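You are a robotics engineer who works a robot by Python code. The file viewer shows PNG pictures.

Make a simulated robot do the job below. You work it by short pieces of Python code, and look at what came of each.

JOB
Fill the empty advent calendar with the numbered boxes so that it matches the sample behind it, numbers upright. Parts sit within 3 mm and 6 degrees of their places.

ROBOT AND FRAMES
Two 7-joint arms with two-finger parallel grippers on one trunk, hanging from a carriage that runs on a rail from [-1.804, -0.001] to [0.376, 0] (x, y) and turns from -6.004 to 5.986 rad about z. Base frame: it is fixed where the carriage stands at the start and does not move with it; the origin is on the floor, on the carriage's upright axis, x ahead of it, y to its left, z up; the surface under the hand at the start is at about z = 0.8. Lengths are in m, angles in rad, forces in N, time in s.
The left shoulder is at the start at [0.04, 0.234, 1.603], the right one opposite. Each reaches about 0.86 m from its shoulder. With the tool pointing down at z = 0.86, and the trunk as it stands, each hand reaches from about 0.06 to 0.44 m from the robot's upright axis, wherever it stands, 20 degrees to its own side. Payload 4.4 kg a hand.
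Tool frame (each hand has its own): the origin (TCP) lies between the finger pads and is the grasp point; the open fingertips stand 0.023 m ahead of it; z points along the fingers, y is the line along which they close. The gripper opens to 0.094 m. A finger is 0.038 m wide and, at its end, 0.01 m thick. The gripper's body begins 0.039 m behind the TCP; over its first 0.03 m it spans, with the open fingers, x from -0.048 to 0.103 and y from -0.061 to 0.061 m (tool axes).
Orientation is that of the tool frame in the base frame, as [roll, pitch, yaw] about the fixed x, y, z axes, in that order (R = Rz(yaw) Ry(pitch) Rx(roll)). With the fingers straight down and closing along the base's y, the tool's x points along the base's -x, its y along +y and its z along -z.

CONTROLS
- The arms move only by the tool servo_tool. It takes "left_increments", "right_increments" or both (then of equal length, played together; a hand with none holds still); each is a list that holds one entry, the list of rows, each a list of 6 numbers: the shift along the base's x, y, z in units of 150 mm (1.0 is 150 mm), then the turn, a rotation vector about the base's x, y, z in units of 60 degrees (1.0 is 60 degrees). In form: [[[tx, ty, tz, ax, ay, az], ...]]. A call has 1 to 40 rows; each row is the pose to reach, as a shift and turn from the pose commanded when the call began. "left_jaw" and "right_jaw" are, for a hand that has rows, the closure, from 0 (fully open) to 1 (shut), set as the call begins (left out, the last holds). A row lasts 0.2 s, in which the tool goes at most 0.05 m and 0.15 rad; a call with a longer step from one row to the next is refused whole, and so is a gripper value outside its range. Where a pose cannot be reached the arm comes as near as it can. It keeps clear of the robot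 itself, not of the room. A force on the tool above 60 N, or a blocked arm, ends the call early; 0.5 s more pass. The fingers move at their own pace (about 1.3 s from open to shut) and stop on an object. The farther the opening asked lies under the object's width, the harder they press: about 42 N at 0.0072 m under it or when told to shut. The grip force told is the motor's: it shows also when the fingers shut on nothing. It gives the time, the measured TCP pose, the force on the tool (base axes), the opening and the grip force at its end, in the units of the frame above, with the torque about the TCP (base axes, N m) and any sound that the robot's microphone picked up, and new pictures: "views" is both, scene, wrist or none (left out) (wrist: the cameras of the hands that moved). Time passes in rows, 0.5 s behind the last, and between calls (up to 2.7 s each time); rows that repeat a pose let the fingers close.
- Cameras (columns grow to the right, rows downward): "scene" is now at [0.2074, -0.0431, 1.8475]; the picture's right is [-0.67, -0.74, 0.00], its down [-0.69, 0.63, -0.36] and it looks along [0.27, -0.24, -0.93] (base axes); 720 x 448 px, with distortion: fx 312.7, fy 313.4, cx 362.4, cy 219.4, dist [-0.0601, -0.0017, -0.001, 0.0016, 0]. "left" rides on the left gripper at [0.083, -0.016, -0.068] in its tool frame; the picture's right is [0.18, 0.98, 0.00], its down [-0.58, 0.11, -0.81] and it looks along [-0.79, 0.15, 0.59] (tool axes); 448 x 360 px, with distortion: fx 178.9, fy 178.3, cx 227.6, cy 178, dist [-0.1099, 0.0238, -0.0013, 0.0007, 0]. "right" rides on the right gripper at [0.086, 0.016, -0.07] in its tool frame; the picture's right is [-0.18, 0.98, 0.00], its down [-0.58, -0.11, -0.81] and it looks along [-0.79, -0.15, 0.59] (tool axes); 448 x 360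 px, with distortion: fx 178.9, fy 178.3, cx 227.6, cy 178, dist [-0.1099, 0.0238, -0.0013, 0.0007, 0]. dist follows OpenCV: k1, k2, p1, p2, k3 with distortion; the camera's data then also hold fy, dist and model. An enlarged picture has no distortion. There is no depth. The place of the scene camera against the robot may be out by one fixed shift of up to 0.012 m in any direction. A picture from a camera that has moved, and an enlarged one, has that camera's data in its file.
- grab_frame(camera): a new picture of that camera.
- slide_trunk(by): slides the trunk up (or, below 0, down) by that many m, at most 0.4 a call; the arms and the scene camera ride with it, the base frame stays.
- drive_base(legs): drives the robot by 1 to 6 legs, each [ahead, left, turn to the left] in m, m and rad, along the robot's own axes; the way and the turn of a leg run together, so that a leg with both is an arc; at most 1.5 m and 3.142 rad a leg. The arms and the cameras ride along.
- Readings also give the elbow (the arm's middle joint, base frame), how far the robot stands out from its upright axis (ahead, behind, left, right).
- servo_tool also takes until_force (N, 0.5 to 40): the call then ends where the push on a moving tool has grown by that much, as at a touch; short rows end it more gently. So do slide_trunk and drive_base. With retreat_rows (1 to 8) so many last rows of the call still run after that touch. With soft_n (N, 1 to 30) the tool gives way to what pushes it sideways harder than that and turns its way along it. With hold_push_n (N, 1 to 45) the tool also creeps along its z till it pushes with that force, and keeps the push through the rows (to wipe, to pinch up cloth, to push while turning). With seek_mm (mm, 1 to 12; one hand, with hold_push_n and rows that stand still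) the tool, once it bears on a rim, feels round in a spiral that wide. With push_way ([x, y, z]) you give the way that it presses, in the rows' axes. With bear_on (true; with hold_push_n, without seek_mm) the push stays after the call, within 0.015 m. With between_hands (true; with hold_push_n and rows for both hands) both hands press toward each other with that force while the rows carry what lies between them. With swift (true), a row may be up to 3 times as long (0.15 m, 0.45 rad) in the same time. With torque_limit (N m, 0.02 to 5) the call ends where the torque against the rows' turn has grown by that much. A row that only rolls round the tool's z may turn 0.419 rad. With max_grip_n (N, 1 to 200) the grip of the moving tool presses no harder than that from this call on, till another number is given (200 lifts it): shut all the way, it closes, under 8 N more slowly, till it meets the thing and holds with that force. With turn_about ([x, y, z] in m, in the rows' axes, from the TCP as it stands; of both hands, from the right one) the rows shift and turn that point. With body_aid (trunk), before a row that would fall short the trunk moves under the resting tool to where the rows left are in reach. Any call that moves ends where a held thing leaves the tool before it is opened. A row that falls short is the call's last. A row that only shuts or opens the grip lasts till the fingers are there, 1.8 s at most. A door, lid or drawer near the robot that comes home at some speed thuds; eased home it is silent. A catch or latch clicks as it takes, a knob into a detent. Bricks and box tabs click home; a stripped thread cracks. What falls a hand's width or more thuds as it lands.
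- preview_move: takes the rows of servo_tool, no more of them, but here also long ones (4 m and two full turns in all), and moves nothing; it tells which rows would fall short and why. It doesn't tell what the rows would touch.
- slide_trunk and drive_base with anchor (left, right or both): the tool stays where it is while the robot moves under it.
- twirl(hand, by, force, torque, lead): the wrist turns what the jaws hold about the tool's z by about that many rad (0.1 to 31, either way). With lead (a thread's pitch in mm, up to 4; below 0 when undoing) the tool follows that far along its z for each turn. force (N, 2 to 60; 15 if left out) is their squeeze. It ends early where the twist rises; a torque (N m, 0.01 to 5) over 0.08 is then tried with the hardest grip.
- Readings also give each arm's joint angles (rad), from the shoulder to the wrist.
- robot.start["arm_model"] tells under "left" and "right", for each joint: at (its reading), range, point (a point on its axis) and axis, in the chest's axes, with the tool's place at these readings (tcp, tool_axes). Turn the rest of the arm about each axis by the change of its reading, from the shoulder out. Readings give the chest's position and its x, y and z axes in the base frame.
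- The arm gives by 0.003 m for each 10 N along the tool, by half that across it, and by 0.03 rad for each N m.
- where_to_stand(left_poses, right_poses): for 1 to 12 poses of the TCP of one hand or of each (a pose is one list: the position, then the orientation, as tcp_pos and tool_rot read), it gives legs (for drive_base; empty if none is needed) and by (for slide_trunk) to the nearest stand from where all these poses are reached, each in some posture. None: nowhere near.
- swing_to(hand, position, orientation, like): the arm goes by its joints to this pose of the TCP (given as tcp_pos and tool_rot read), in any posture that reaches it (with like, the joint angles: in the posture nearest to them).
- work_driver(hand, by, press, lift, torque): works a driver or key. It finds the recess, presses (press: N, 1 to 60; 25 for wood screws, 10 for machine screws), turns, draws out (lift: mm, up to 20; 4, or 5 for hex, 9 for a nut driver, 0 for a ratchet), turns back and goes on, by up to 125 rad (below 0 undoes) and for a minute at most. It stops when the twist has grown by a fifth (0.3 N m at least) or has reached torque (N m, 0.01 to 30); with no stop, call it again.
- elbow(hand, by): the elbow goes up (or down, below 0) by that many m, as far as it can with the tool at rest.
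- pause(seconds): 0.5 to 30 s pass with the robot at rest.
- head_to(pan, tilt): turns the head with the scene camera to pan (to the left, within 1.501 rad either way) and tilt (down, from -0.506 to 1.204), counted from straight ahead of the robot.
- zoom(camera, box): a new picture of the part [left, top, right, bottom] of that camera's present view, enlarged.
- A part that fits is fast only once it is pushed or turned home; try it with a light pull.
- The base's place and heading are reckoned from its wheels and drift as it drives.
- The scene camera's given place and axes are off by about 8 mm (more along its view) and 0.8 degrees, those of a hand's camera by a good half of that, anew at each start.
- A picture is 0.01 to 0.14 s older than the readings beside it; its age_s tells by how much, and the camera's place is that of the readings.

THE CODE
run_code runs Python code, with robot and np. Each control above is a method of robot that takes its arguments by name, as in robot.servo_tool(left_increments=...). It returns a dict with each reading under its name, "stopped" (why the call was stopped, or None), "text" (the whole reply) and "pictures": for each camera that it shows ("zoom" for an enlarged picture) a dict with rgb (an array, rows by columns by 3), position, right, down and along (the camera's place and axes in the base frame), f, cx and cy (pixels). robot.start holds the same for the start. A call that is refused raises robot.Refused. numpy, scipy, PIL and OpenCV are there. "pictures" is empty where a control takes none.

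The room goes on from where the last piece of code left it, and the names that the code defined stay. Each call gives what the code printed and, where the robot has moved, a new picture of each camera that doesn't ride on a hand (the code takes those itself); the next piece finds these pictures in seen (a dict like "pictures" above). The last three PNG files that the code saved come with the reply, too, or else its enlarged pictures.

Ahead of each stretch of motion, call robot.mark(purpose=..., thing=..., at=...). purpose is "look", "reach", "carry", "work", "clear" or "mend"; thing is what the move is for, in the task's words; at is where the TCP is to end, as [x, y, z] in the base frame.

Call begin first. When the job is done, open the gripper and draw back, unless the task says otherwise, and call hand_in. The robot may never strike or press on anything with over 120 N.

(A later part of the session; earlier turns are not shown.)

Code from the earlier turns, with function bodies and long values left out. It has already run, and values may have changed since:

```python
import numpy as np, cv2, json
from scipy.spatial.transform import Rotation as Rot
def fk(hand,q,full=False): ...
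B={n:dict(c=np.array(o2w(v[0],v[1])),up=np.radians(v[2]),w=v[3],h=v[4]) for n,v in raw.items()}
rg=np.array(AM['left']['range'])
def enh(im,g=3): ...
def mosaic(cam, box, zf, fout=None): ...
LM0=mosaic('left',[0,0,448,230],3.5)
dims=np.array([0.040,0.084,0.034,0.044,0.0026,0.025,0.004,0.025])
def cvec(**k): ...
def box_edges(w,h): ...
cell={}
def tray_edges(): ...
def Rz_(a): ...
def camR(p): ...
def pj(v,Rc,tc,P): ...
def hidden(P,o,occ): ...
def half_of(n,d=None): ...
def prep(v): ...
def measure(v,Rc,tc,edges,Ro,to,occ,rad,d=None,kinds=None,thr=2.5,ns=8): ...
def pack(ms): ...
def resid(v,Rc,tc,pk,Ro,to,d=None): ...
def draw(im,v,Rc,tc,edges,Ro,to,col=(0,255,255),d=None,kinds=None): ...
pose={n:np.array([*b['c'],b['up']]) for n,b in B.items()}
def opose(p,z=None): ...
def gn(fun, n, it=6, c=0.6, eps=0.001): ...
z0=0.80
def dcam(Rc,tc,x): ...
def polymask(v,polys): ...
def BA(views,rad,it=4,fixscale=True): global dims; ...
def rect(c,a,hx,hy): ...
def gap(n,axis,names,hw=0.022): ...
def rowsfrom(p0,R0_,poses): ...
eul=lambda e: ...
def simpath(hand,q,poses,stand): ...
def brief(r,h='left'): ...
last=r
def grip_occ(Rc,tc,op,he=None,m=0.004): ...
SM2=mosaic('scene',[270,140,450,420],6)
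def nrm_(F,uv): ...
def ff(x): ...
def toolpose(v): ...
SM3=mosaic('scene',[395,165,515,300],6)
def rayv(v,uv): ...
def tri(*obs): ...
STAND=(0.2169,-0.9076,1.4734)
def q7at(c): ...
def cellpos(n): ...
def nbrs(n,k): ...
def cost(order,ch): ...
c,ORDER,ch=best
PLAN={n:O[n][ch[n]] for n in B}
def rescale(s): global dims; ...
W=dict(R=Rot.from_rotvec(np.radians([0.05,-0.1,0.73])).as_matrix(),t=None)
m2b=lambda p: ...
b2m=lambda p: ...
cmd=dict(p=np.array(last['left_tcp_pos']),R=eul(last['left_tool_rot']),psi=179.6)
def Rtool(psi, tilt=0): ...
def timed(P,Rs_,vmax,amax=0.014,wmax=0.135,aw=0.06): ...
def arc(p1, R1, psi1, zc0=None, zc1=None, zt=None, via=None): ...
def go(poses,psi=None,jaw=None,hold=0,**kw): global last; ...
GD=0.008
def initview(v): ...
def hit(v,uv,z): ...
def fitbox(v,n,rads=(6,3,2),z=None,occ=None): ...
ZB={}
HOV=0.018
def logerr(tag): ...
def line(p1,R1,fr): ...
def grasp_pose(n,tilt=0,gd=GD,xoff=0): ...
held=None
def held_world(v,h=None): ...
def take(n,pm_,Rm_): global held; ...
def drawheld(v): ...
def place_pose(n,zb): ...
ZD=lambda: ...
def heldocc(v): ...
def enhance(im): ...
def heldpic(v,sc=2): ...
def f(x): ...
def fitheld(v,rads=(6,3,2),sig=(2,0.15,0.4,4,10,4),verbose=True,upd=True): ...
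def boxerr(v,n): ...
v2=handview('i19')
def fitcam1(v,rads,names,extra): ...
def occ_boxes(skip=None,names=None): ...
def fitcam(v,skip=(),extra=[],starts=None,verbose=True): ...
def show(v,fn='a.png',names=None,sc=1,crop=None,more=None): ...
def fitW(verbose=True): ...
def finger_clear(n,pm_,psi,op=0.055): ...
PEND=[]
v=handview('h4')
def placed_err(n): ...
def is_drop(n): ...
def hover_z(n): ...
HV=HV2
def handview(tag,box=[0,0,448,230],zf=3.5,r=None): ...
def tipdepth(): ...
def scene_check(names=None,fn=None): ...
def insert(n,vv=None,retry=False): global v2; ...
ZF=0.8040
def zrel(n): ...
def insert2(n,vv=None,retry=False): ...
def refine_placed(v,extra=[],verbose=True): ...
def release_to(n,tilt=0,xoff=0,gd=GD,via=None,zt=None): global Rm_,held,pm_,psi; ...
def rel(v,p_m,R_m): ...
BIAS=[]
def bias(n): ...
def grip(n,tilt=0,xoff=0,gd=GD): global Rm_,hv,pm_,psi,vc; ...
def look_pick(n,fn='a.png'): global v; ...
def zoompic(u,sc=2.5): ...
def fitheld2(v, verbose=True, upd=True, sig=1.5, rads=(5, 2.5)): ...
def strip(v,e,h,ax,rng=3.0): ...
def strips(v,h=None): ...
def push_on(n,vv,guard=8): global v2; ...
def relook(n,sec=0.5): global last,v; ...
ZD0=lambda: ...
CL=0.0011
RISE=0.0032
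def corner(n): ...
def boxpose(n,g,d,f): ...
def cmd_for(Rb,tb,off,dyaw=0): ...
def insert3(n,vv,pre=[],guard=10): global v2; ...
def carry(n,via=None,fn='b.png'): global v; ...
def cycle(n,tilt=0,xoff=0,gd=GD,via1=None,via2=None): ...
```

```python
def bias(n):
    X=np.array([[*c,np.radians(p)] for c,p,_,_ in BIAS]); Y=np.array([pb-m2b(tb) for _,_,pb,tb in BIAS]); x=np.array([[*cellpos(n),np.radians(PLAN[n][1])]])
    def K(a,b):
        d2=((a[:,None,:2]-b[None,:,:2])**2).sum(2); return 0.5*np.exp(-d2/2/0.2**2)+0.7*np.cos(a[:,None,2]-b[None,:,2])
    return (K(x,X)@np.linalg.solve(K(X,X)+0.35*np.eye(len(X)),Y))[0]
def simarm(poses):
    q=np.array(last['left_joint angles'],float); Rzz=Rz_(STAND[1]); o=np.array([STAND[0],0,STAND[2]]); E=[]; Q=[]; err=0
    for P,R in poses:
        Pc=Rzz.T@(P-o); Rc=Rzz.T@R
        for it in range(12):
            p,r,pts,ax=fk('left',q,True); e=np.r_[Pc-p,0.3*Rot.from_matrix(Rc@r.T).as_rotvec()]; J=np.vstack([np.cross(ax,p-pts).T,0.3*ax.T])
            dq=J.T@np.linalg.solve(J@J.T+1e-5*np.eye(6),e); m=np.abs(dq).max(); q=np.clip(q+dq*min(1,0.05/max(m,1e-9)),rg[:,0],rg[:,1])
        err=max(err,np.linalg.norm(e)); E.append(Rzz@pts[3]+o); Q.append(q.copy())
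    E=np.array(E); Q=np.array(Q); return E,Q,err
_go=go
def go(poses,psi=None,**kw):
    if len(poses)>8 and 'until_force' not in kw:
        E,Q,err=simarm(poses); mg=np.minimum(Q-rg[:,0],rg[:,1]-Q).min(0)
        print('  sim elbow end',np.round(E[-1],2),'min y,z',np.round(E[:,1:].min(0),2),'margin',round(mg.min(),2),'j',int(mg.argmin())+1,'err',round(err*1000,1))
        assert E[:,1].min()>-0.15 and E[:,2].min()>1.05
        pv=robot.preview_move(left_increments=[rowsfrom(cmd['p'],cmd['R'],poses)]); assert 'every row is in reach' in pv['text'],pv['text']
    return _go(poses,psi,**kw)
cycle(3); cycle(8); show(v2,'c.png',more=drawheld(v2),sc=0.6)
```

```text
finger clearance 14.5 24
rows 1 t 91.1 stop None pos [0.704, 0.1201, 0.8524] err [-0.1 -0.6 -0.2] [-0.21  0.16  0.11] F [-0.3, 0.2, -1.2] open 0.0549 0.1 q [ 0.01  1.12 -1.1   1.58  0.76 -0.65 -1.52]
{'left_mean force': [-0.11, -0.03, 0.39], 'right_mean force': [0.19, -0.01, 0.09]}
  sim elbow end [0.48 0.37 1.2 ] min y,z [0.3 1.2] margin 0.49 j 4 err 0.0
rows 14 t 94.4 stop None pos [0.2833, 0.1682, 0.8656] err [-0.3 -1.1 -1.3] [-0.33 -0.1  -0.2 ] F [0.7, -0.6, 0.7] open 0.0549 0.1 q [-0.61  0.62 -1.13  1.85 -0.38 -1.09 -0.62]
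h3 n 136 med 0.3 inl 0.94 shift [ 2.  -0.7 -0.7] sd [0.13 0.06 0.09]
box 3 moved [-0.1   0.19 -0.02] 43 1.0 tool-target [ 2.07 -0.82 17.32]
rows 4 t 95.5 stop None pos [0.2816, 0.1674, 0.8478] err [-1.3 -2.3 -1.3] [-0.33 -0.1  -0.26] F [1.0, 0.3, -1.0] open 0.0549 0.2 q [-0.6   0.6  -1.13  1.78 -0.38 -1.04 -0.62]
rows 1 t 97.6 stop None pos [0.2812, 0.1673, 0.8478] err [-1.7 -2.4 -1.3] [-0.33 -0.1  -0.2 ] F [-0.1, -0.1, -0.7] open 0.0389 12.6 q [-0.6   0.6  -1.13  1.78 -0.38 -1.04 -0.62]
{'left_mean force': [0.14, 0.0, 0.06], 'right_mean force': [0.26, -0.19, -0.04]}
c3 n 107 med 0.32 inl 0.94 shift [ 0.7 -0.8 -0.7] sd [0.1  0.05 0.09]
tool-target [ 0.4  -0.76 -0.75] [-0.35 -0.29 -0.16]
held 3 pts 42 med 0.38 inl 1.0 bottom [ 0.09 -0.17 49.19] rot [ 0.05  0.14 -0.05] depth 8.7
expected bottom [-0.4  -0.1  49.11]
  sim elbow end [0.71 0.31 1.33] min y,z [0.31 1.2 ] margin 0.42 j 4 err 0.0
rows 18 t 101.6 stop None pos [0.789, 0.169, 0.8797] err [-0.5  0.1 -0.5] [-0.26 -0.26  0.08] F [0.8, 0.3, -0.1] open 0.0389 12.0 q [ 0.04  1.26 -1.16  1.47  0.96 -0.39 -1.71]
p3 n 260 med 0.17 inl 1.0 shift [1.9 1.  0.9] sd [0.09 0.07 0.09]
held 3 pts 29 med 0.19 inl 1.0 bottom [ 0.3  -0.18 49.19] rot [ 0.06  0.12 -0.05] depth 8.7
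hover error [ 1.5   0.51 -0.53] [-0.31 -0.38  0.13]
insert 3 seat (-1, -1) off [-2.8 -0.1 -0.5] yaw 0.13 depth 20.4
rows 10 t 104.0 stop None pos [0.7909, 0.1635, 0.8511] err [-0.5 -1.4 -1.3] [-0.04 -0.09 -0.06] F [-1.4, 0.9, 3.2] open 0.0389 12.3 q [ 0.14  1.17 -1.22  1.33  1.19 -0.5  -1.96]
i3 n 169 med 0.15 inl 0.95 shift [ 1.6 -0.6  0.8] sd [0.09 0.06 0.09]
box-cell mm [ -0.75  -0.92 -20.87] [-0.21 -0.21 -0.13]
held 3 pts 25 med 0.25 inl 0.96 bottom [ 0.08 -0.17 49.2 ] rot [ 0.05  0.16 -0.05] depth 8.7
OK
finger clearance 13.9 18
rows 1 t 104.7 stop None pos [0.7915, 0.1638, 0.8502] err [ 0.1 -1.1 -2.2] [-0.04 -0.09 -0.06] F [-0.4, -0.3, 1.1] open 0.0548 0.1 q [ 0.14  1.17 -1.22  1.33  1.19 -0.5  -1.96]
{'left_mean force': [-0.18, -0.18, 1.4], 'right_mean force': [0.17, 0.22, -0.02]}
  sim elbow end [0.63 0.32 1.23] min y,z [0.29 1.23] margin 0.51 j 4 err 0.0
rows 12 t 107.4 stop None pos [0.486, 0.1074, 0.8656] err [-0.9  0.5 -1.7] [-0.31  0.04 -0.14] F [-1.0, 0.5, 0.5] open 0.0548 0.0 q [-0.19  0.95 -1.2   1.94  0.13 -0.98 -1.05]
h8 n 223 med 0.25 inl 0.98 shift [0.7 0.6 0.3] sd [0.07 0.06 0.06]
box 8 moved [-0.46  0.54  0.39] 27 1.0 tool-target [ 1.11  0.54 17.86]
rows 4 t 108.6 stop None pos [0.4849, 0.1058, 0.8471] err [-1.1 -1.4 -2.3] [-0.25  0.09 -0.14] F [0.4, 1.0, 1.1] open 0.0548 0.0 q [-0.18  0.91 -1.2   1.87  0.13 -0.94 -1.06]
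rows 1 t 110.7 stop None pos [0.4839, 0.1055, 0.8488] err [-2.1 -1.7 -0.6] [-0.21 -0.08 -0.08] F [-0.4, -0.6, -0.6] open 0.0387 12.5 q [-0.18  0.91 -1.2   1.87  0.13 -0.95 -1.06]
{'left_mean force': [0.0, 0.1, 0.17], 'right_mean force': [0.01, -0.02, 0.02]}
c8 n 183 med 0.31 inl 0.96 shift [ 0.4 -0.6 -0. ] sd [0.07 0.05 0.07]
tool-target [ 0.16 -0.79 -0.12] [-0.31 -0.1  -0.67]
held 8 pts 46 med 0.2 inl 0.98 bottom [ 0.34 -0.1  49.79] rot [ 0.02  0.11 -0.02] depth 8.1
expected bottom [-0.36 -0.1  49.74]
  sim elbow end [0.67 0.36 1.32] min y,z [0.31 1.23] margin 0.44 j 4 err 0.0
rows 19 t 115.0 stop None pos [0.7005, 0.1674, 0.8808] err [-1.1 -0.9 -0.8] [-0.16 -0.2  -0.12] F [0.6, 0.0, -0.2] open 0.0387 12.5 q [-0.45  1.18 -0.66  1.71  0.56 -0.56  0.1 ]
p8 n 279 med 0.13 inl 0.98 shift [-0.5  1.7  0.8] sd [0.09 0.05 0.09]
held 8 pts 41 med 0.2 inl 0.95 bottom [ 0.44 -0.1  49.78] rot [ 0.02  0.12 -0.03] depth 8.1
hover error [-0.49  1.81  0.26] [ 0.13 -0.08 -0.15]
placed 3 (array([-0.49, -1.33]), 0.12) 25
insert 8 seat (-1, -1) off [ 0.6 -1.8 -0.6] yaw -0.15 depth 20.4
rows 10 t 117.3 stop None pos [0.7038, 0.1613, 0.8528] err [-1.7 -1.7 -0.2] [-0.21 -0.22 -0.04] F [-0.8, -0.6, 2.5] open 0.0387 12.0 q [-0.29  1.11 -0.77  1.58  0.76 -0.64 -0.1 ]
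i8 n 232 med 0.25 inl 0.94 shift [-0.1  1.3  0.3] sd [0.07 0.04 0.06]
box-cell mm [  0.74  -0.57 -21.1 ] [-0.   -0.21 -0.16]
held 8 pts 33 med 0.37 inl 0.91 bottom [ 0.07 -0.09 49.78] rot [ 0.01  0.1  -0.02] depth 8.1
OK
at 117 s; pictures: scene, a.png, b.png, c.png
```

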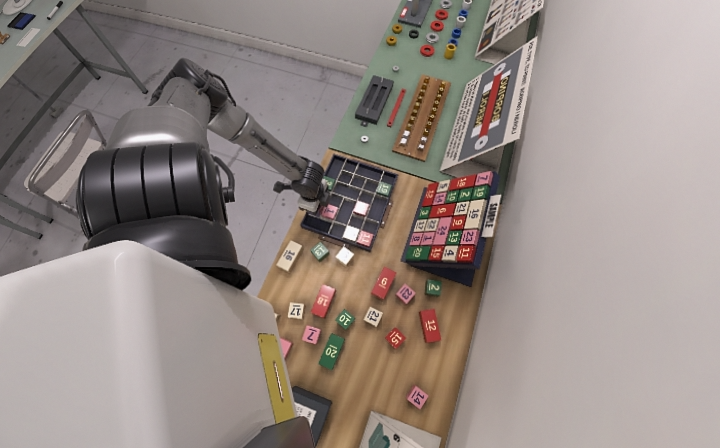

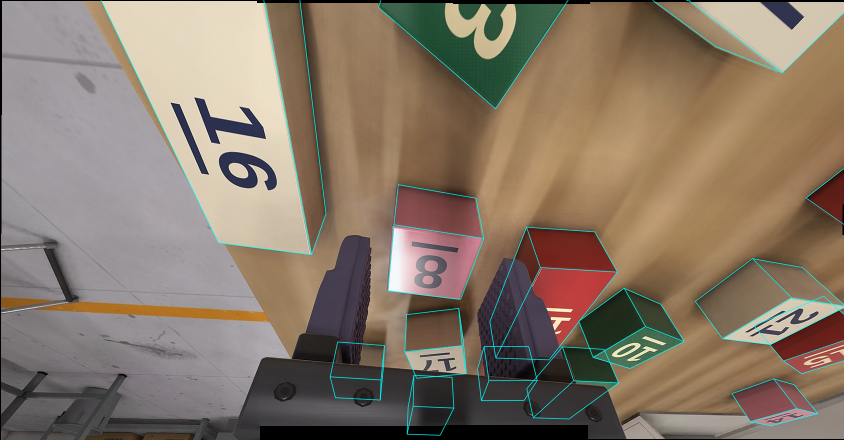

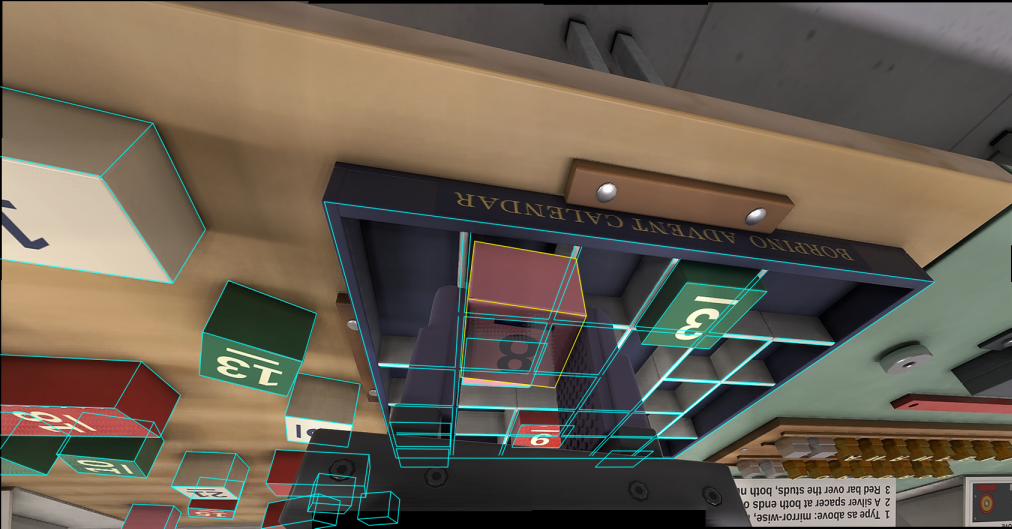

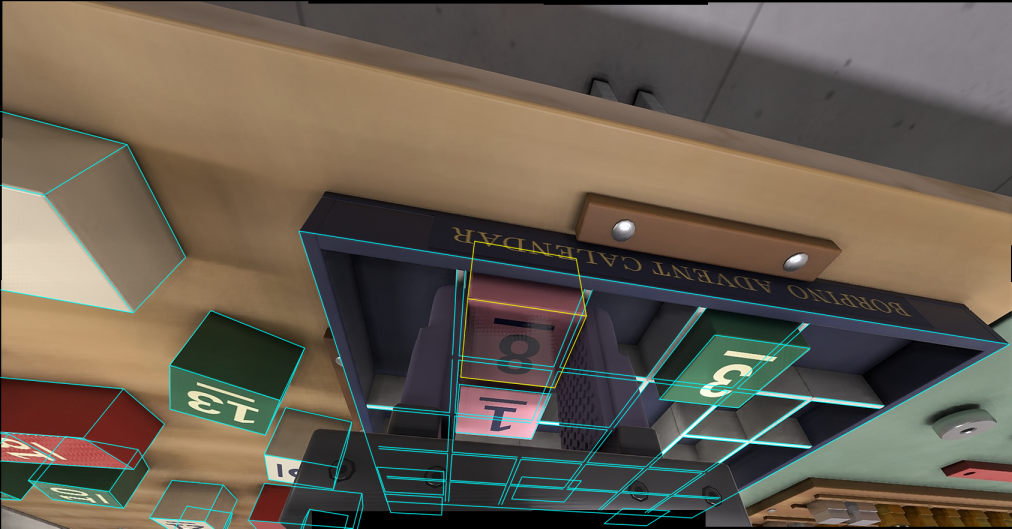

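```python
cycle(17); cycle(13); cycle(21); show(v2,'c.png',more=drawheld(v2),sc=0.6)
```

```text
finger clearance 16.5 7
rows 1 t 118.0 stop None pos [0.7038, 0.1614, 0.8529] err [-1.7 -1.6 -0.1] [-0.21 -0.22 -0.04] F [-0.7, -0.2, 1.1] open 0.0547 0.1 q [-0.29  1.11 -0.77  1.58  0.76 -0.64 -0.1 ]
{'left_mean force': [-0.16, -0.41, 0.21], 'right_mean force': [-0.16, -0.1, -0.12]}
  sim elbow end [0.49 0.36 1.2 ] min y,z [0.34 1.2 ] margin 0.48 j 4 err 0.0
rows 12 t 120.9 stop None pos [0.3943, 0.0939, 0.8668] err [-1.7 -1.3 -0.7] [ 0.08 -0.35 -0.24] F [-0.1, -0.5, -0.3] open 0.0547 0.1 q [-0.59  0.62 -0.79  1.96 -0.07 -1.13  0.57]
h17 n 373 med 0.18 inl 0.96 shift [-0.7  1.2  0.2] sd [0.04 0.07 0.05]
box 17 moved [-0.28  0.61  0.17] 32 0.81 tool-target [-0.98  1.1  18.21]
rows 4 t 122.1 stop None pos [0.3939, 0.0943, 0.8474] err [-2.1 -1.1 -2.1] [ 0.08 -0.35 -0.24] F [0.2, -0.2, -0.5] open 0.0547 0.1 q [-0.57  0.6  -0.79  1.88 -0.06 -1.09  0.56]
rows 1 t 124.0 stop None pos [0.394, 0.0942, 0.8475] err [-2.  -1.2 -2. ] [ 0.07 -0.3   0.1 ] F [0.8, 0.3, 0.9] open 0.0389 11.5 q [-0.57  0.6  -0.79  1.88 -0.07 -1.08  0.57]
{'left_mean force': [0.04, -0.09, -0.16], 'right_mean force': [-0.25, -0.03, 0.16]}
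c17 n 241 med 0.17 inl 0.95 shift [-1.2  1.  -0.3] sd [0.04 0.06 0.05]
tool-target [-0.37  0.85 -0.29] [ 0.05 -0.17 -0.01]
held 17 pts 47 med 0.43 inl 0.91 bottom [-1.7  -0.08 49.44] rot [ 0.06 -0.16 -0.07] depth 8.4
expected bottom [-0.92 -0.1  49.58]
  sim elbow end [0.59 0.38 1.26] min y,z [0.36 1.19] margin 0.41 j 1 err 0.0
rows 17 t 127.9 stop None pos [0.745, 0.1676, 0.8792] err [-0.4  0.  -2.1] [ 0.07 -0.14  0.03] F [1.3, 0.2, -0.2] open 0.0389 11.9 q [-0.59  0.9  -0.13  1.6   0.78 -0.79  1.06]
p17 n 202 med 0.1 inl 0.97 shift [ 0.3  1.4 -1.2] sd [0.06 0.09 0.08]
held 17 pts 34 med 0.19 inl 1.0 bottom [-1.73 -0.1  49.45] rot [ 0.07 -0.23 -0.08] depth 8.4
hover error [ 0.64 -0.03 -1.81] [-0.1   0.3  -0.18]
placed 9 (array([ 0.39, -0.18]), 0.27) 24
placed 8 (array([ 1.2 , -0.18]), 0.66) 22
insert 17 seat (-1, -1) off [ 0.3 -0.8  1.8] yaw -0.18 depth 20.4
rows 10 t 130.3 stop None pos [0.7467, 0.1643, 0.8537] err [-1.5  0.2 -1.2] [ 0.13 -0.03 -0.03] F [0.0, -0.4, -1.1] open 0.0389 12.4 q [-0.46  0.87 -0.22  1.47  0.84 -0.89  0.99]
i17 n 185 med 0.25 inl 0.91 shift [0.7 1.1 0.3] sd [0.06 0.08 0.05]
box-cell mm [  0.17  -0.37 -19.43] [-0.03  0.45 -0.33]
held 17 pts 26 med 0.15 inl 1.0 bottom [-1.69 -0.09 49.45] rot [ 0.06 -0.23 -0.07] depth 8.4
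OK
finger clearance 8.0 5
rows 1 t 131.0 stop None pos [0.7467, 0.1643, 0.8537] err [-1.5  0.2 -1.2] [ 0.13 -0.03 -0.03] F [0.8, 0.1, -0.7] open 0.055 0.0 q [-0.46  0.87 -0.22  1.47  0.84 -0.89  0.99]
{'left_mean force': [-0.01, 0.05, 0.01], 'right_mean force': [-0.24, 0.09, 0.07]}
  sim elbow end [0.55 0.36 1.22] min y,z [0.35 1.22] margin 0.57 j 1 err 0.0
rows 10 t 133.5 stop None pos [0.5776, 0.1005, 0.865] err [-0.4  0.4 -2.2] [ 0.17 -0.4   0.13] F [0.5, -0.2, 1.0] open 0.055 0.0 q [-0.55  0.77 -0.43  1.86  0.38 -1.03  1.02]
h13 n 91 med 0.16 inl 0.89 shift [-0.7  1.1 -1. ] sd [0.19 0.08 0.1 ]
box 13 moved [ 0.18 -0.03 -0.26] 41 0.9 tool-target [-0.63  1.4  16.96]
rows 4 t 134.7 stop None pos [0.5777, 0.0992, 0.8485] err [-0.6 -0.4 -1. ] [ 0.17 -0.4   0.13] F [0.8, -0.6, 0.1] open 0.055 0.0 q [-0.52  0.74 -0.44  1.79  0.38 -1.    1.  ]
rows 1 t 136.6 stop None pos [0.5774, 0.099, 0.8481] err [-0.9 -0.6 -1.4] [ 0.17 -0.4   0.13] F [0.2, 0.1, -0.6] open 0.0388 12.0 q [-0.52  0.74 -0.44  1.79  0.38 -1.    1.  ]
{'left_mean force': [-0.23, -0.01, 0.0], 'right_mean force': [-0.08, -0.01, 0.2]}
c13 n 89 med 0.25 inl 0.93 shift [-1.7 -0.6 -0.8] sd [0.1  0.07 0.09]
tool-target [-1.29 -0.53 -0.39] [ 0.25 -0.16  0.38]
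held 13 pts 42 med 0.3 inl 1.0 bottom [-0.85 -0.06 49.39] rot [-0.04  0.18  0.03] depth 8.5
expected bottom [-0.86 -0.1  49.48]
  sim elbow end [0.57 0.31 1.19] min y,z [0.31 1.19] margin 0.52 j 4 err 0.0
rows 11 t 139.2 stop None pos [0.7009, 0.034, 0.8799] err [-0.3 -0.7 -2.5] [ 0.16 -0.14 -0.33] F [0.0, 0.2, -0.4] open 0.0388 12.7 q [-0.35  0.7  -0.25  1.7   0.52 -1.08  1.22]
p13 n 146 med 0.17 inl 0.99 shift [0.5 1.3 0.2] sd [0.09 0.08 0.08]
held 13 pts 38 med 0.74 inl 0.97 bottom [-0.56 -0.08 49.42] rot [-0.04  0.27  0.02] depth 8.4
hover error [0.55 0.32 0.45] [ 0.11  0.23 -0.55]
placed 1 (array([ 0.96, -0.23]), 0.42) 23
insert 13 seat (-1, -1) off [-0.1 -0.5  0.2] yaw -0.55 depth 20.4
rows 10 t 141.7 stop None pos [0.7033, 0.0287, 0.8527] err [-0.7 -2.2 -1.1] [ 0.16 -0.13 -0.  ] F [0.2, 0.0, -0.7] open 0.0388 12.5 q [-0.25  0.66 -0.3   1.56  0.57 -1.14  1.16]
i13 n 118 med 0.14 inl 0.99 shift [0.5 0.7 0.7] sd [0.1  0.11 0.08]
box-cell mm [ -0.21  -0.49 -20.42] [-0.14  0.28 -0.24]
held 13 pts 30 med 0.24 inl 0.9 bottom [-1.11 -0.07 49.38] rot [-0.03  0.25  0.03] depth 8.5
OK
finger clearance 8.4 10
rows 1 t 142.5 stop None pos [0.7033, 0.0288, 0.8526] err [-0.7 -2.1 -1.2] [ 0.16 -0.13 -0.  ] F [0.4, -0.2, 0.7] open 0.055 0.0 q [-0.24  0.66 -0.3   1.56  0.57 -1.14  1.16]
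{'left_mean force': [0.24, 0.33, -0.07], 'right_mean force': [0.03, -0.02, -0.22]}
  sim elbow end [0.46 0.21 1.11] min y,z [0.21 1.11] margin 0.55 j 6 err 0.0
rows 11 t 145.1 stop None pos [0.4579, -0.1155, 0.8678] err [ 1.1 -3.5 -0.1] [ 0.18 -0.03 -0.03] F [0.4, -0.3, -0.2] open 0.055 0.1 q [-0.21  0.26 -0.64  1.74  0.08 -1.42  1.47]
h21 n 171 med 0.39 inl 0.94 shift [-0.7 -3.2  1.5] sd [0.07 0.05 0.06]
box 21 moved [-0.17 -0.25  0.19] 34 0.94 tool-target [-1.   -3.29 19.11]
rows 4 t 146.4 stop None pos [0.4554, -0.113, 0.8477] err [-1.5 -1.7 -1.8] [ 0.12 -0.03  0.08] F [0.1, 0.4, 0.1] open 0.055 0.0 q [-0.2   0.26 -0.66  1.68  0.08 -1.36  1.48]
rows 1 t 148.5 stop None pos [0.4552, -0.1127, 0.8478] err [-1.7 -1.4 -1.7] [ 0.18 -0.03  0.08] F [-0.9, -0.2, 0.5] open 0.0385 12.2 q [-0.2   0.26 -0.66  1.68  0.08 -1.36  1.48]
{'left_mean force': [0.17, -0.08, 0.27], 'right_mean force': [-0.08, -0.02, -0.09]}
c21 n 165 med 0.4 inl 0.92 shift [-0.9 -1.   0.7] sd [0.05 0.05 0.06]
tool-target [-1.03 -0.04 -0.16] [ 0.05  0.3  -0.25]
held 21 pts 42 med 0.21 inl 1.0 bottom [-1.29 -0.07 49.63] rot [ 0.01  0.17 -0.03] depth 8.2
expected bottom [-1.28 -0.1  49.7 ]
  sim elbow end [0.62 0.27 1.19] min y,z [0.2  1.11] margin 0.49 j 6 err 0.0
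rows 15 t 151.9 stop None pos [0.7937, 0.0332, 0.8824] err [-2.8 -1.6 -0. ] [ 0.22 -0.05  0.08] F [0.4, 0.2, -0.5] open 0.0385 12.7 q [-0.12  0.74 -0.2   1.38  0.87 -1.16  0.89]
p21 n 202 med 0.14 inl 0.98 shift [-0.1  0.5  1.2] sd [0.09 0.09 0.05]
held 21 pts 41 med 0.33 inl 1.0 bottom [-1.12 -0.08 49.62] rot [ 0.01  0.26 -0.03] depth 8.2
hover error [-0.62  0.69  1.08] [ 0.17  0.3  -0.01]
insert 21 seat (-1, 1) off [ 0.8 -0.9 -0.7] yaw -0.01 depth 20.4
rows 10 t 154.3 stop None pos [0.7929, 0.0287, 0.8525] err [-0.8 -1.9 -0.5] [ 0.17 -0.12  0.21] F [-0.9, 0.3, 4.3] open 0.0385 12.3 q [-0.08  0.68 -0.27  1.31  0.7  -1.13  0.96]
i21 n 125 med 0.12 inl 1.0 shift [-0.8  0.4  1.5] sd [0.07 0.08 0.04]
box-cell mm [ -0.55  -0.98 -20.55] [-0.13  0.28 -0.1 ]
held 21 pts 23 med 0.21 inl 1.0 bottom [-1.15 -0.07 49.63] rot [ 0.01  0.09 -0.03] depth 8.2
OK
at 154 s; pictures: scene, a.png, b.png, c.png
```

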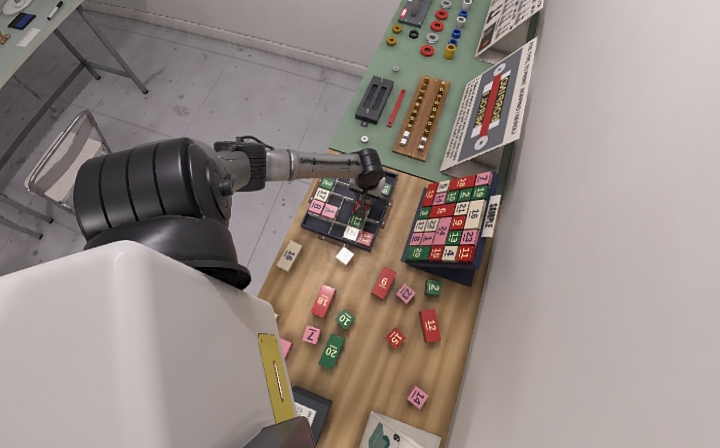

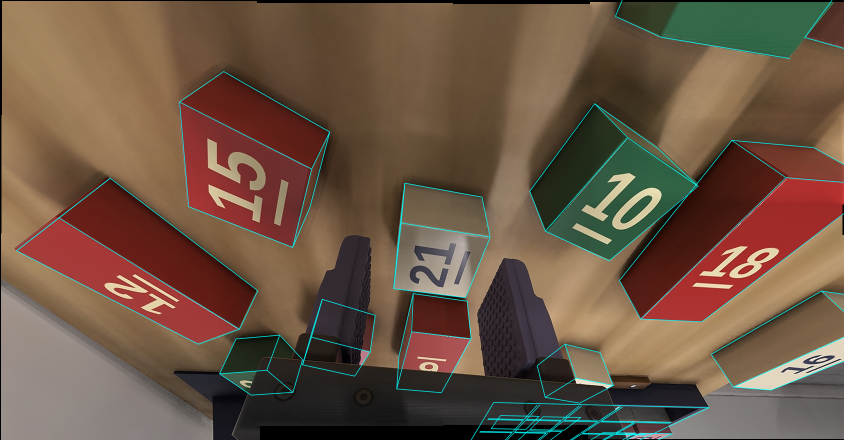

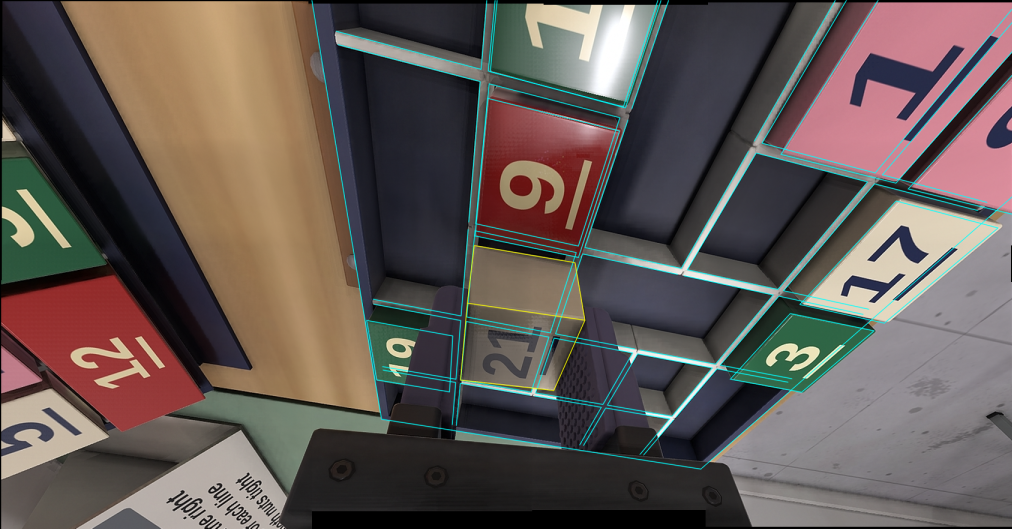

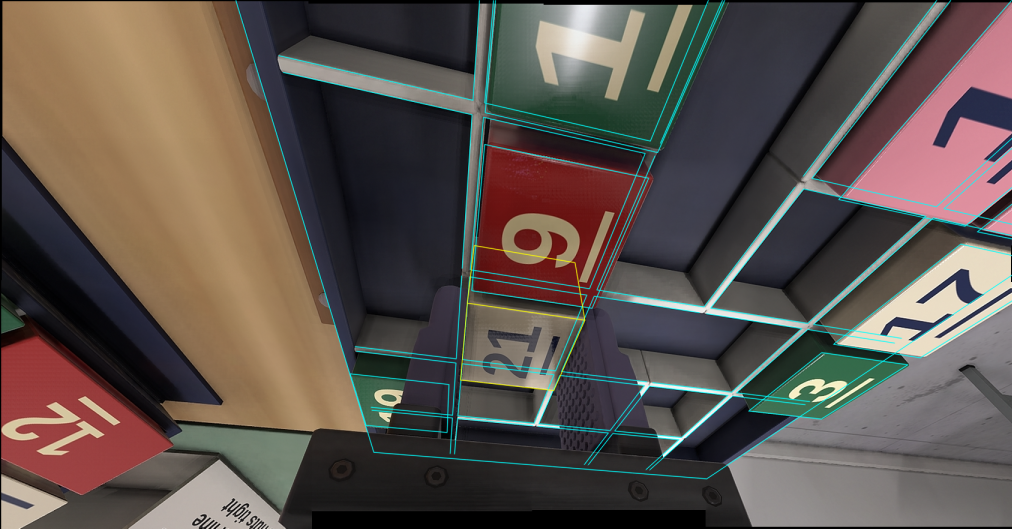

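```python
print('base corners',np.round(hit(SM2,(817,727),0.803),4),np.round(hit(SM3,(455,727),0.803),4),np.round(hit(SM3,(173,136),0.803),4))
for nm,a,b in (('20 bl',(847,715),None),):pass
# sample's box 20 corners: scene (SM3) and first left picture (LM0)
print('20 bottom right',tri((SM3,(61,556)),(LM0,(325,541))),'20 top right',tri((SM3,(194,561)),(LM0,(152,603))))
print('15 top right',tri((SM3,(268,564)),(LM0,(48,651))))
for uv in ((503,620),(468,597),(452,570),(63,580)):
    o,d=rayv(SM3,uv); print(uv,[np.round(o+d*(x-o[0])/d[0],3) for x in (0.624,0.630)])
def boxpts(lo,hi,n=4): return np.array(np.meshgrid(*[np.linspace(a,b,n) for a,b in zip(lo,hi)])).reshape(3,-1).T
GP=np.vstack([boxpts([-.019,-.039,-.02],[.019,.039,.0245]),boxpts([-.024,-.046,-.04],[.024,.046,-.018]),boxpts([-.031,-.048,-.10],[.031,.048,-.039],5),boxpts([-.058,-.022,-.115],[-.03,.022,-.055]),boxpts([.075,-.04,-.10],[.108,.005,-.045]),boxpts([.03,-.02,-.12],[.075,.0,-.085],3)])
def sd_prism(P,poly,x0,x1):
    poly=np.array(poly); q=P[:,1:]; dmin=np.full(len(P),9.); ins=np.ones(len(P),bool); c=poly.mean(0)
    for a,b in zip(poly,np.roll(poly,-1,0)):
        t=np.clip((q-a)@(b-a)/((b-a)@(b-a)),0,1); dmin=np.minimum(dmin,np.linalg.norm(q-a-t[:,None]*(b-a),axis=1))
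        nn=np.array([b[1]-a[1],a[0]-b[0]]); nn*=np.sign(nn@(a-c)); ins&=(q-a)@nn<0
    d2=np.where(ins,-dmin,dmin); dx=np.maximum(x0-P[:,0],P[:,0]-x1)
    return np.where((d2<0)&(dx<0),np.maximum(d2,dx),np.hypot(np.maximum(d2,0),np.maximum(dx,0)))
OBS={'sample':([(-0.125,0.8),(-0.135,0.828),(-0.28,1.01),(-0.315,1.01),(-0.35,0.8)],0.624,0.91),'mailer':([(-0.175,0.8),(-0.335,1.07),(-0.38,0.8)],-0.3,0.232),
 'dispenser':([(0.045,0.8),(0.07,0.877),(-0.08,0.877),(-0.08,0.8)],0.08,0.218),'wall':([(-0.385,0.7),(-0.385,2),(-0.6,2),(-0.6,0.7)],-1,2),'foil sign':([(-0.10,0.8),(-0.22,1.15),(-0.35,0.8)],0.93,1.3)}
def clearance(poses,E=None):
    out={k:9 for k in OBS}
    for i,(p,R) in enumerate(poses):
        pm=b2m(p); Rm=W['R'].T@R; P=GP
        if held is not None: h=half_of(held['n']); P=np.vstack([P,boxpts([-h[0],-h[1],0],[h[0],h[1],2*h[2]],3)@held['R'].T+held['t']])
        P=P@Rm.T+pm; wr=pm-Rm[:,2]*0.162; S=wr[None] if E is None else np.linspace(wr,b2m(E[i]),5); rad=np.array([0.068,0.045,0.045,0.05,0.07])[:len(S)]
        for k,o in OBS.items(): out[k]=min(out[k],sd_prism(P,*o).min(),(sd_prism(S,*o)-rad).min())
    return {k:int(round(d*1000)) for k,d in out.items() if d<0.06}
MINCL=12
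def go(poses,psi=None,**kw):
    if len(poses)>8 and 'until_force' not in kw:
        E,Q,err=simarm(poses); mg=np.minimum(Q-rg[:,0],rg[:,1]-Q).min(0); cl=clearance(poses,E)
        print('  sim elbow end',np.round(E[-1],2),'margin',round(mg.min(),2),'j',int(mg.argmin())+1,'q6',round(Q[-1,5],2),'clear',cl)
        assert E[:,1].min()>-0.15 and E[:,2].min()>1.05 and min(list(cl.values())+[99])>=MINCL
        pv=robot.preview_move(left_increments=[rowsfrom(cmd['p'],cmd['R'],poses)]); assert 'every row is in reach' in pv['text'],pv['text']
    return _go(poses,psi,**kw)
# dry run of the remaining paths
def dry(prev,n,tilt=0,xoff=0,via1=None,via2=None):
    global held
    sv=dict(cmd); hs=held
    try:
        cmd.update(p=m2b(np.r_[cellpos(prev),0.856]),R=Rtool(PLAN[prev][1]),psi=PLAN[prev][1]); held=None
        pm,Rm,ps_=grasp_pose(n,tilt,GD,xoff); ph=m2b(pm+[0,0,HOV])
        a=arc(ph,W['R']@Rm,ps_,zc0=0.872,zc1=ph[2]+0.004,zt=0.888,via=via1); c1=clearance(a); c0=clearance([(m2b(pm),W['R']@Rm)])
        cmd.update(p=m2b(pm),R=W['R']@Rm,psi=ps_); held=dict(n=n,R=Rm.T@Rz_(pose[n][2]),t=Rm.T@(np.r_[pose[n][:2],z0]-pm))
        p1,R1=cmd_for(*boxpose(n,0.0018,-0.005,1),np.zeros(3)); zc=m2b(place_pose(n,ZF+dims[2]+0.011)[0])[2]
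        c2=clearance(arc(p1,R1,PLAN[n][1],zc0=cmd['p'][2]+0.04,zc1=zc,zt=zc+0.012,via=via2))
        print(n,'reach',c1,'grasp',c0,'carry',c2)
    finally: cmd.update(sv); held=hs
for a,b in zip(ORDER[9:],ORDER[10:]): dry(a,b)
```

```text
base corners [ 0.6388 -0.1304  0.803 ] [ 0.6339 -0.3517  0.803 ] [ 0.9052 -0.1313  0.803 ]
20 bottom right (array([ 0.6417, -0.1414,  0.8299]), [2.2, 2.2]) 20 top right (array([ 0.6406, -0.1972,  0.8941]), [3.1, 3.1])
15 top right (array([ 0.6401, -0.223 ,  0.9308]), [1.5, 1.5])
(503, 620) [array([ 0.624, -0.302,  1.013]), array([ 0.63 , -0.307,  0.995])]
(468, 597) [array([ 0.624, -0.283,  1.025]), array([ 0.63 , -0.288,  1.008])]
(452, 570) [array([ 0.624, -0.269,  1.049]), array([ 0.63 , -0.273,  1.032])]
(63, 580) [array([ 0.624, -0.143,  0.859]), array([ 0.63 , -0.144,  0.837])]
5 reach {} grasp {} carry {}
23 reach {'sample': 11} grasp {'sample': 26} carry {'sample': 19}
15 reach {'sample': 41} grasp {} carry {}
7 reach {} grasp {} carry {}
6 reach {'sample': 27} grasp {'sample': 51} carry {'sample': 31}
20 reach {} grasp {} carry {}
22 reach {} grasp {} carry {}
24 reach {'dispenser': 30} grasp {'dispenser': 18} carry {'dispenser': 20}
16 reach {} grasp {} carry {}
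14 reach {'sample': 15, 'mailer': 8, 'wall': 39} grasp {'mailer': 5, 'wall': 39} carry {'mailer': 6, 'wall': 39}
18 reach {} grasp {} carry {}
10 reach {} grasp {} carry {}
2 reach {'sample': -36} grasp {'sample': -26} carry {'sample': -26}
12 reach {'sample': -14, 'wall': 38} grasp {'wall': 38} carry {'sample': 4, 'wall': 38}
at 154 s; pictures: none, as the robot has not moved
```

```python
OBS['sample']=(OBS['sample'][0],0.631,0.91)
cycle(5); cycle(23,via1=(-0.015,0.025),via2=(-0.012,0.012)); show(v2,'c.png',more=drawheld(v2),sc=0.6)
```

```text
finger clearance 74.4 18
rows 1 t 155.1 stop None pos [0.7929, 0.0286, 0.8525] err [-0.8 -2.  -0.5] [ 0.17 -0.12  0.1 ] F [-0.7, 0.3, -0.3] open 0.0546 0.1 q [-0.08  0.68 -0.27  1.31  0.7  -1.13  0.95]
{'left_mean force': [-0.01, -0.12, 0.88], 'right_mean force': [-0.06, 0.22, 0.46]}
  sim elbow end [0.54 0.31 1.18] margin 0.65 j 4 q6 -1.2 clear {}
rows 10 t 157.5 stop None pos [0.5883, 0.0231, 0.8661] err [-2.3 -1.4 -1.4] [ 0.41 -0.09  0.17] F [0.3, -0.3, -0.5] open 0.0546 0.1 q [-0.38  0.61 -0.41  1.81  0.37 -1.21  1.14]
h5 n 87 med 0.28 inl 0.95 shift [-2.5 -0.8 -0.3] sd [0.09 0.13 0.08]
box 5 moved [ 0.07  0.59 -0.07] 25 0.96 tool-target [-2.49 -0.23 17.75]
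rows 4 t 158.7 stop None pos [0.5895, 0.0231, 0.8473] err [-1.9 -2.  -2.2] [ 0.41 -0.09  0.17] F [-0.2, -0.7, -0.1] open 0.0546 0.1 q [-0.36  0.61 -0.44  1.74  0.37 -1.16  1.14]
rows 1 t 160.8 stop None pos [0.5897, 0.0232, 0.8474] err [-1.7 -1.9 -2.1] [ 0.32 -0.19  0.17] F [0.3, 0.2, -0.2] open 0.0388 12.3 q [-0.36  0.61 -0.44  1.74  0.37 -1.16  1.13]
{'left_mean force': [-0.02, 0.17, 0.19], 'right_mean force': [-0.01, 0.27, 0.05]}
c5 n 59 med 0.15 inl 0.97 shift [-1.7 -0.3 -0.1] sd [0.07 0.14 0.07]
tool-target [-0.75  0.12  0.15] [ 0.21 -0.14  0.14]
held 5 pts 48 med 0.38 inl 0.88 bottom [-5.800e-01 -1.000e-02  4.984e+01] rot [-0.    0.14 -0.01] depth 8.0
expected bottom [-0.68 -0.1  50.01]
  sim elbow end [0.69 0.29 1.27] margin 0.58 j 4 q6 -0.73 clear {}
rows 16 t 164.4 stop None pos [0.8805, 0.1235, 0.882] err [ 0.5 -0.8  0.7] [-0.06 -0.09  0.09] F [-0.3, 0.1, -0.1] open 0.0388 12.5 q [-0.02  1.03 -0.6   1.17  1.19 -0.73 -0.75]
p5 n 269 med 0.29 inl 0.96 shift [1.3 1.1 1.2] sd [0.06 0.05 0.06]
held 5 pts 35 med 0.38 inl 1.0 bottom [-3.400e-01 -2.000e-02  4.982e+01] rot [ 0.    0.16 -0.02] depth 8.0
hover error [1.76 1.2  0.19] [ 0.26 -0.05  0.1 ]
insert 5 seat (-1, -1) off [-1.5 -1.7 -0.7] yaw 0.1 depth 20.4
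rows 10 t 166.9 stop None pos [0.8805, 0.1163, 0.8523] err [-1.2 -3.3 -0.6] [ 0.29  0.03 -0.05] F [-2.2, -0.2, 4.1] open 0.0388 12.7 q [ 0.11  0.93 -0.65  0.98  1.2  -0.85 -0.86]
i5 n 163 med 0.2 inl 0.89 shift [0.9 0.7 1.6] sd [0.07 0.06 0.06]
box-cell mm [ -0.3   -0.59 -20.15] [ 0.18 -0.17  0.01]
held 5 pts 34 med 0.17 inl 1.0 bottom [-6.50e-01  2.00e-02  4.98e+01] rot [-0.01  0.21 -0.  ] depth 8.1
OK
finger clearance 20.0 6
rows 1 t 168.1 stop None pos [0.8805, 0.1165, 0.8523] err [-1.2 -3.1 -0.6] [ 0.24 -0.16  0.  ] F [-0.1, 1.0, 0.6] open 0.0547 0.0 q [ 0.1   0.93 -0.65  0.98  1.2  -0.85 -0.86]
{'left_mean force': [0.01, 0.18, 0.61], 'right_mean force': [0.0, 0.07, 0.01]}
  sim elbow end [0.59 0.13 1.14] margin 0.65 j 6 q6 -1.32 clear {'sample': 23}
rows 15 t 171.6 stop None pos [0.5457, -0.1801, 0.8676] err [-2.3 -2.1 -0.2] [-0.28 -0.06  0.06] F [0.3, 0.9, 0.4] open 0.0547 0.0 q [ 0.21  0.45 -0.96  1.55  0.44 -1.32 -0.22]
h23 n 62 med 0.22 inl 0.92 shift [ 0.7 -0.3  1. ] sd [0.12 0.18 0.09]
box 23 moved [-0.21  0.21  0.42] 34 0.91 tool-target [ 0.5  -0.24 18.91]
rows 4 t 172.8 stop None pos [0.5461, -0.1778, 0.848] err [-1.5 -0.  -1.5] [-0.38 -0.15 -0.05] F [-0.7, -0.6, 0.4] open 0.0547 0.0 q [ 0.21  0.43 -0.97  1.48  0.43 -1.26 -0.23]
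rows 1 t 174.8 stop None pos [0.5462, -0.1776, 0.8477] err [-1.4  0.2 -1.8] [-0.3  -0.12 -0.11] F [-0.1, -0.2, 0.1] open 0.0388 12.4 q [ 0.21  0.43 -0.97  1.48  0.43 -1.26 -0.23]
{'left_mean force': [0.12, 0.01, 0.2], 'right_mean force': [-0.23, -0.02, -0.12]}
c23 n 59 med 0.24 inl 0.95 shift [ 0.6  0.5 -0.3] sd [0.1  0.14 0.08]
tool-target [ 0.12  0.75 -0.69] [ 0.05  0.   -0.66]
held 23 pts 52 med 0.18 inl 1.0 bottom [-1.01 -0.06 49.14] rot [-0.   -0.11 -0.07] depth 8.7
expected bottom [-0.78 -0.1  49.17]
  sim elbow end [0.65 0.25 1.21] margin 0.59 j 6 q6 -1.21 clear {'sample': 33}
rows 12 t 177.6 stop None pos [0.7093, -0.0165, 0.8797] err [ 0.6 -0.7 -1.3] [ 0.08 -0.34  0.02] F [0.5, 0.9, -0.1] open 0.0386 12.2 q [ 0.04  0.82 -0.69  1.56  0.78 -1.21 -0.2 ]
p23 n 286 med 0.36 inl 0.92 shift [1.  0.3 0.9] sd [0.05 0.06 0.05]
held 23 pts 46 med 0.36 inl 0.93 bottom [-0.78 -0.07 49.18] rot [ 0.01 -0.01 -0.08] depth 8.7
hover error [ 1.12  0.78 -0.15] [ 0.26 -0.18 -0.13]
placed 19 (array([ 0.07, -0.14]), 0.26) 31
placed 13 (array([-0.82, -1.17]), 0.52) 28
placed 21 (array([-0.19, -0.79]), 0.2) 22
insert 23 drop (1, 1) off [-1.2 -0.9 -0.5] yaw -0.13 depth 10.6
rows 9 t 179.7 stop None pos [0.703, -0.0142, 0.8625] err [-1.2 -1.  -0.2] [-0.16 -0.11 -0.1 ] F [0.0, -0.3, -0.4] open 0.0386 12.3 q [-0.01  0.81 -0.68  1.56  0.68 -1.07 -0.16]
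i23 n 271 med 0.32 inl 0.91 shift [0.2 1.  0.5] sd [0.04 0.04 0.05]
box-cell mm [ -1.11   0.17 -11.01] [ 0.04 -0.09 -0.19]
held 23 pts 36 med 0.27 inl 0.94 bottom [-0.89 -0.06 49.17] rot [ 0.   -0.02 -0.08] depth 8.7
OK
at 180 s; pictures: scene, a.png, b.png, c.png
```

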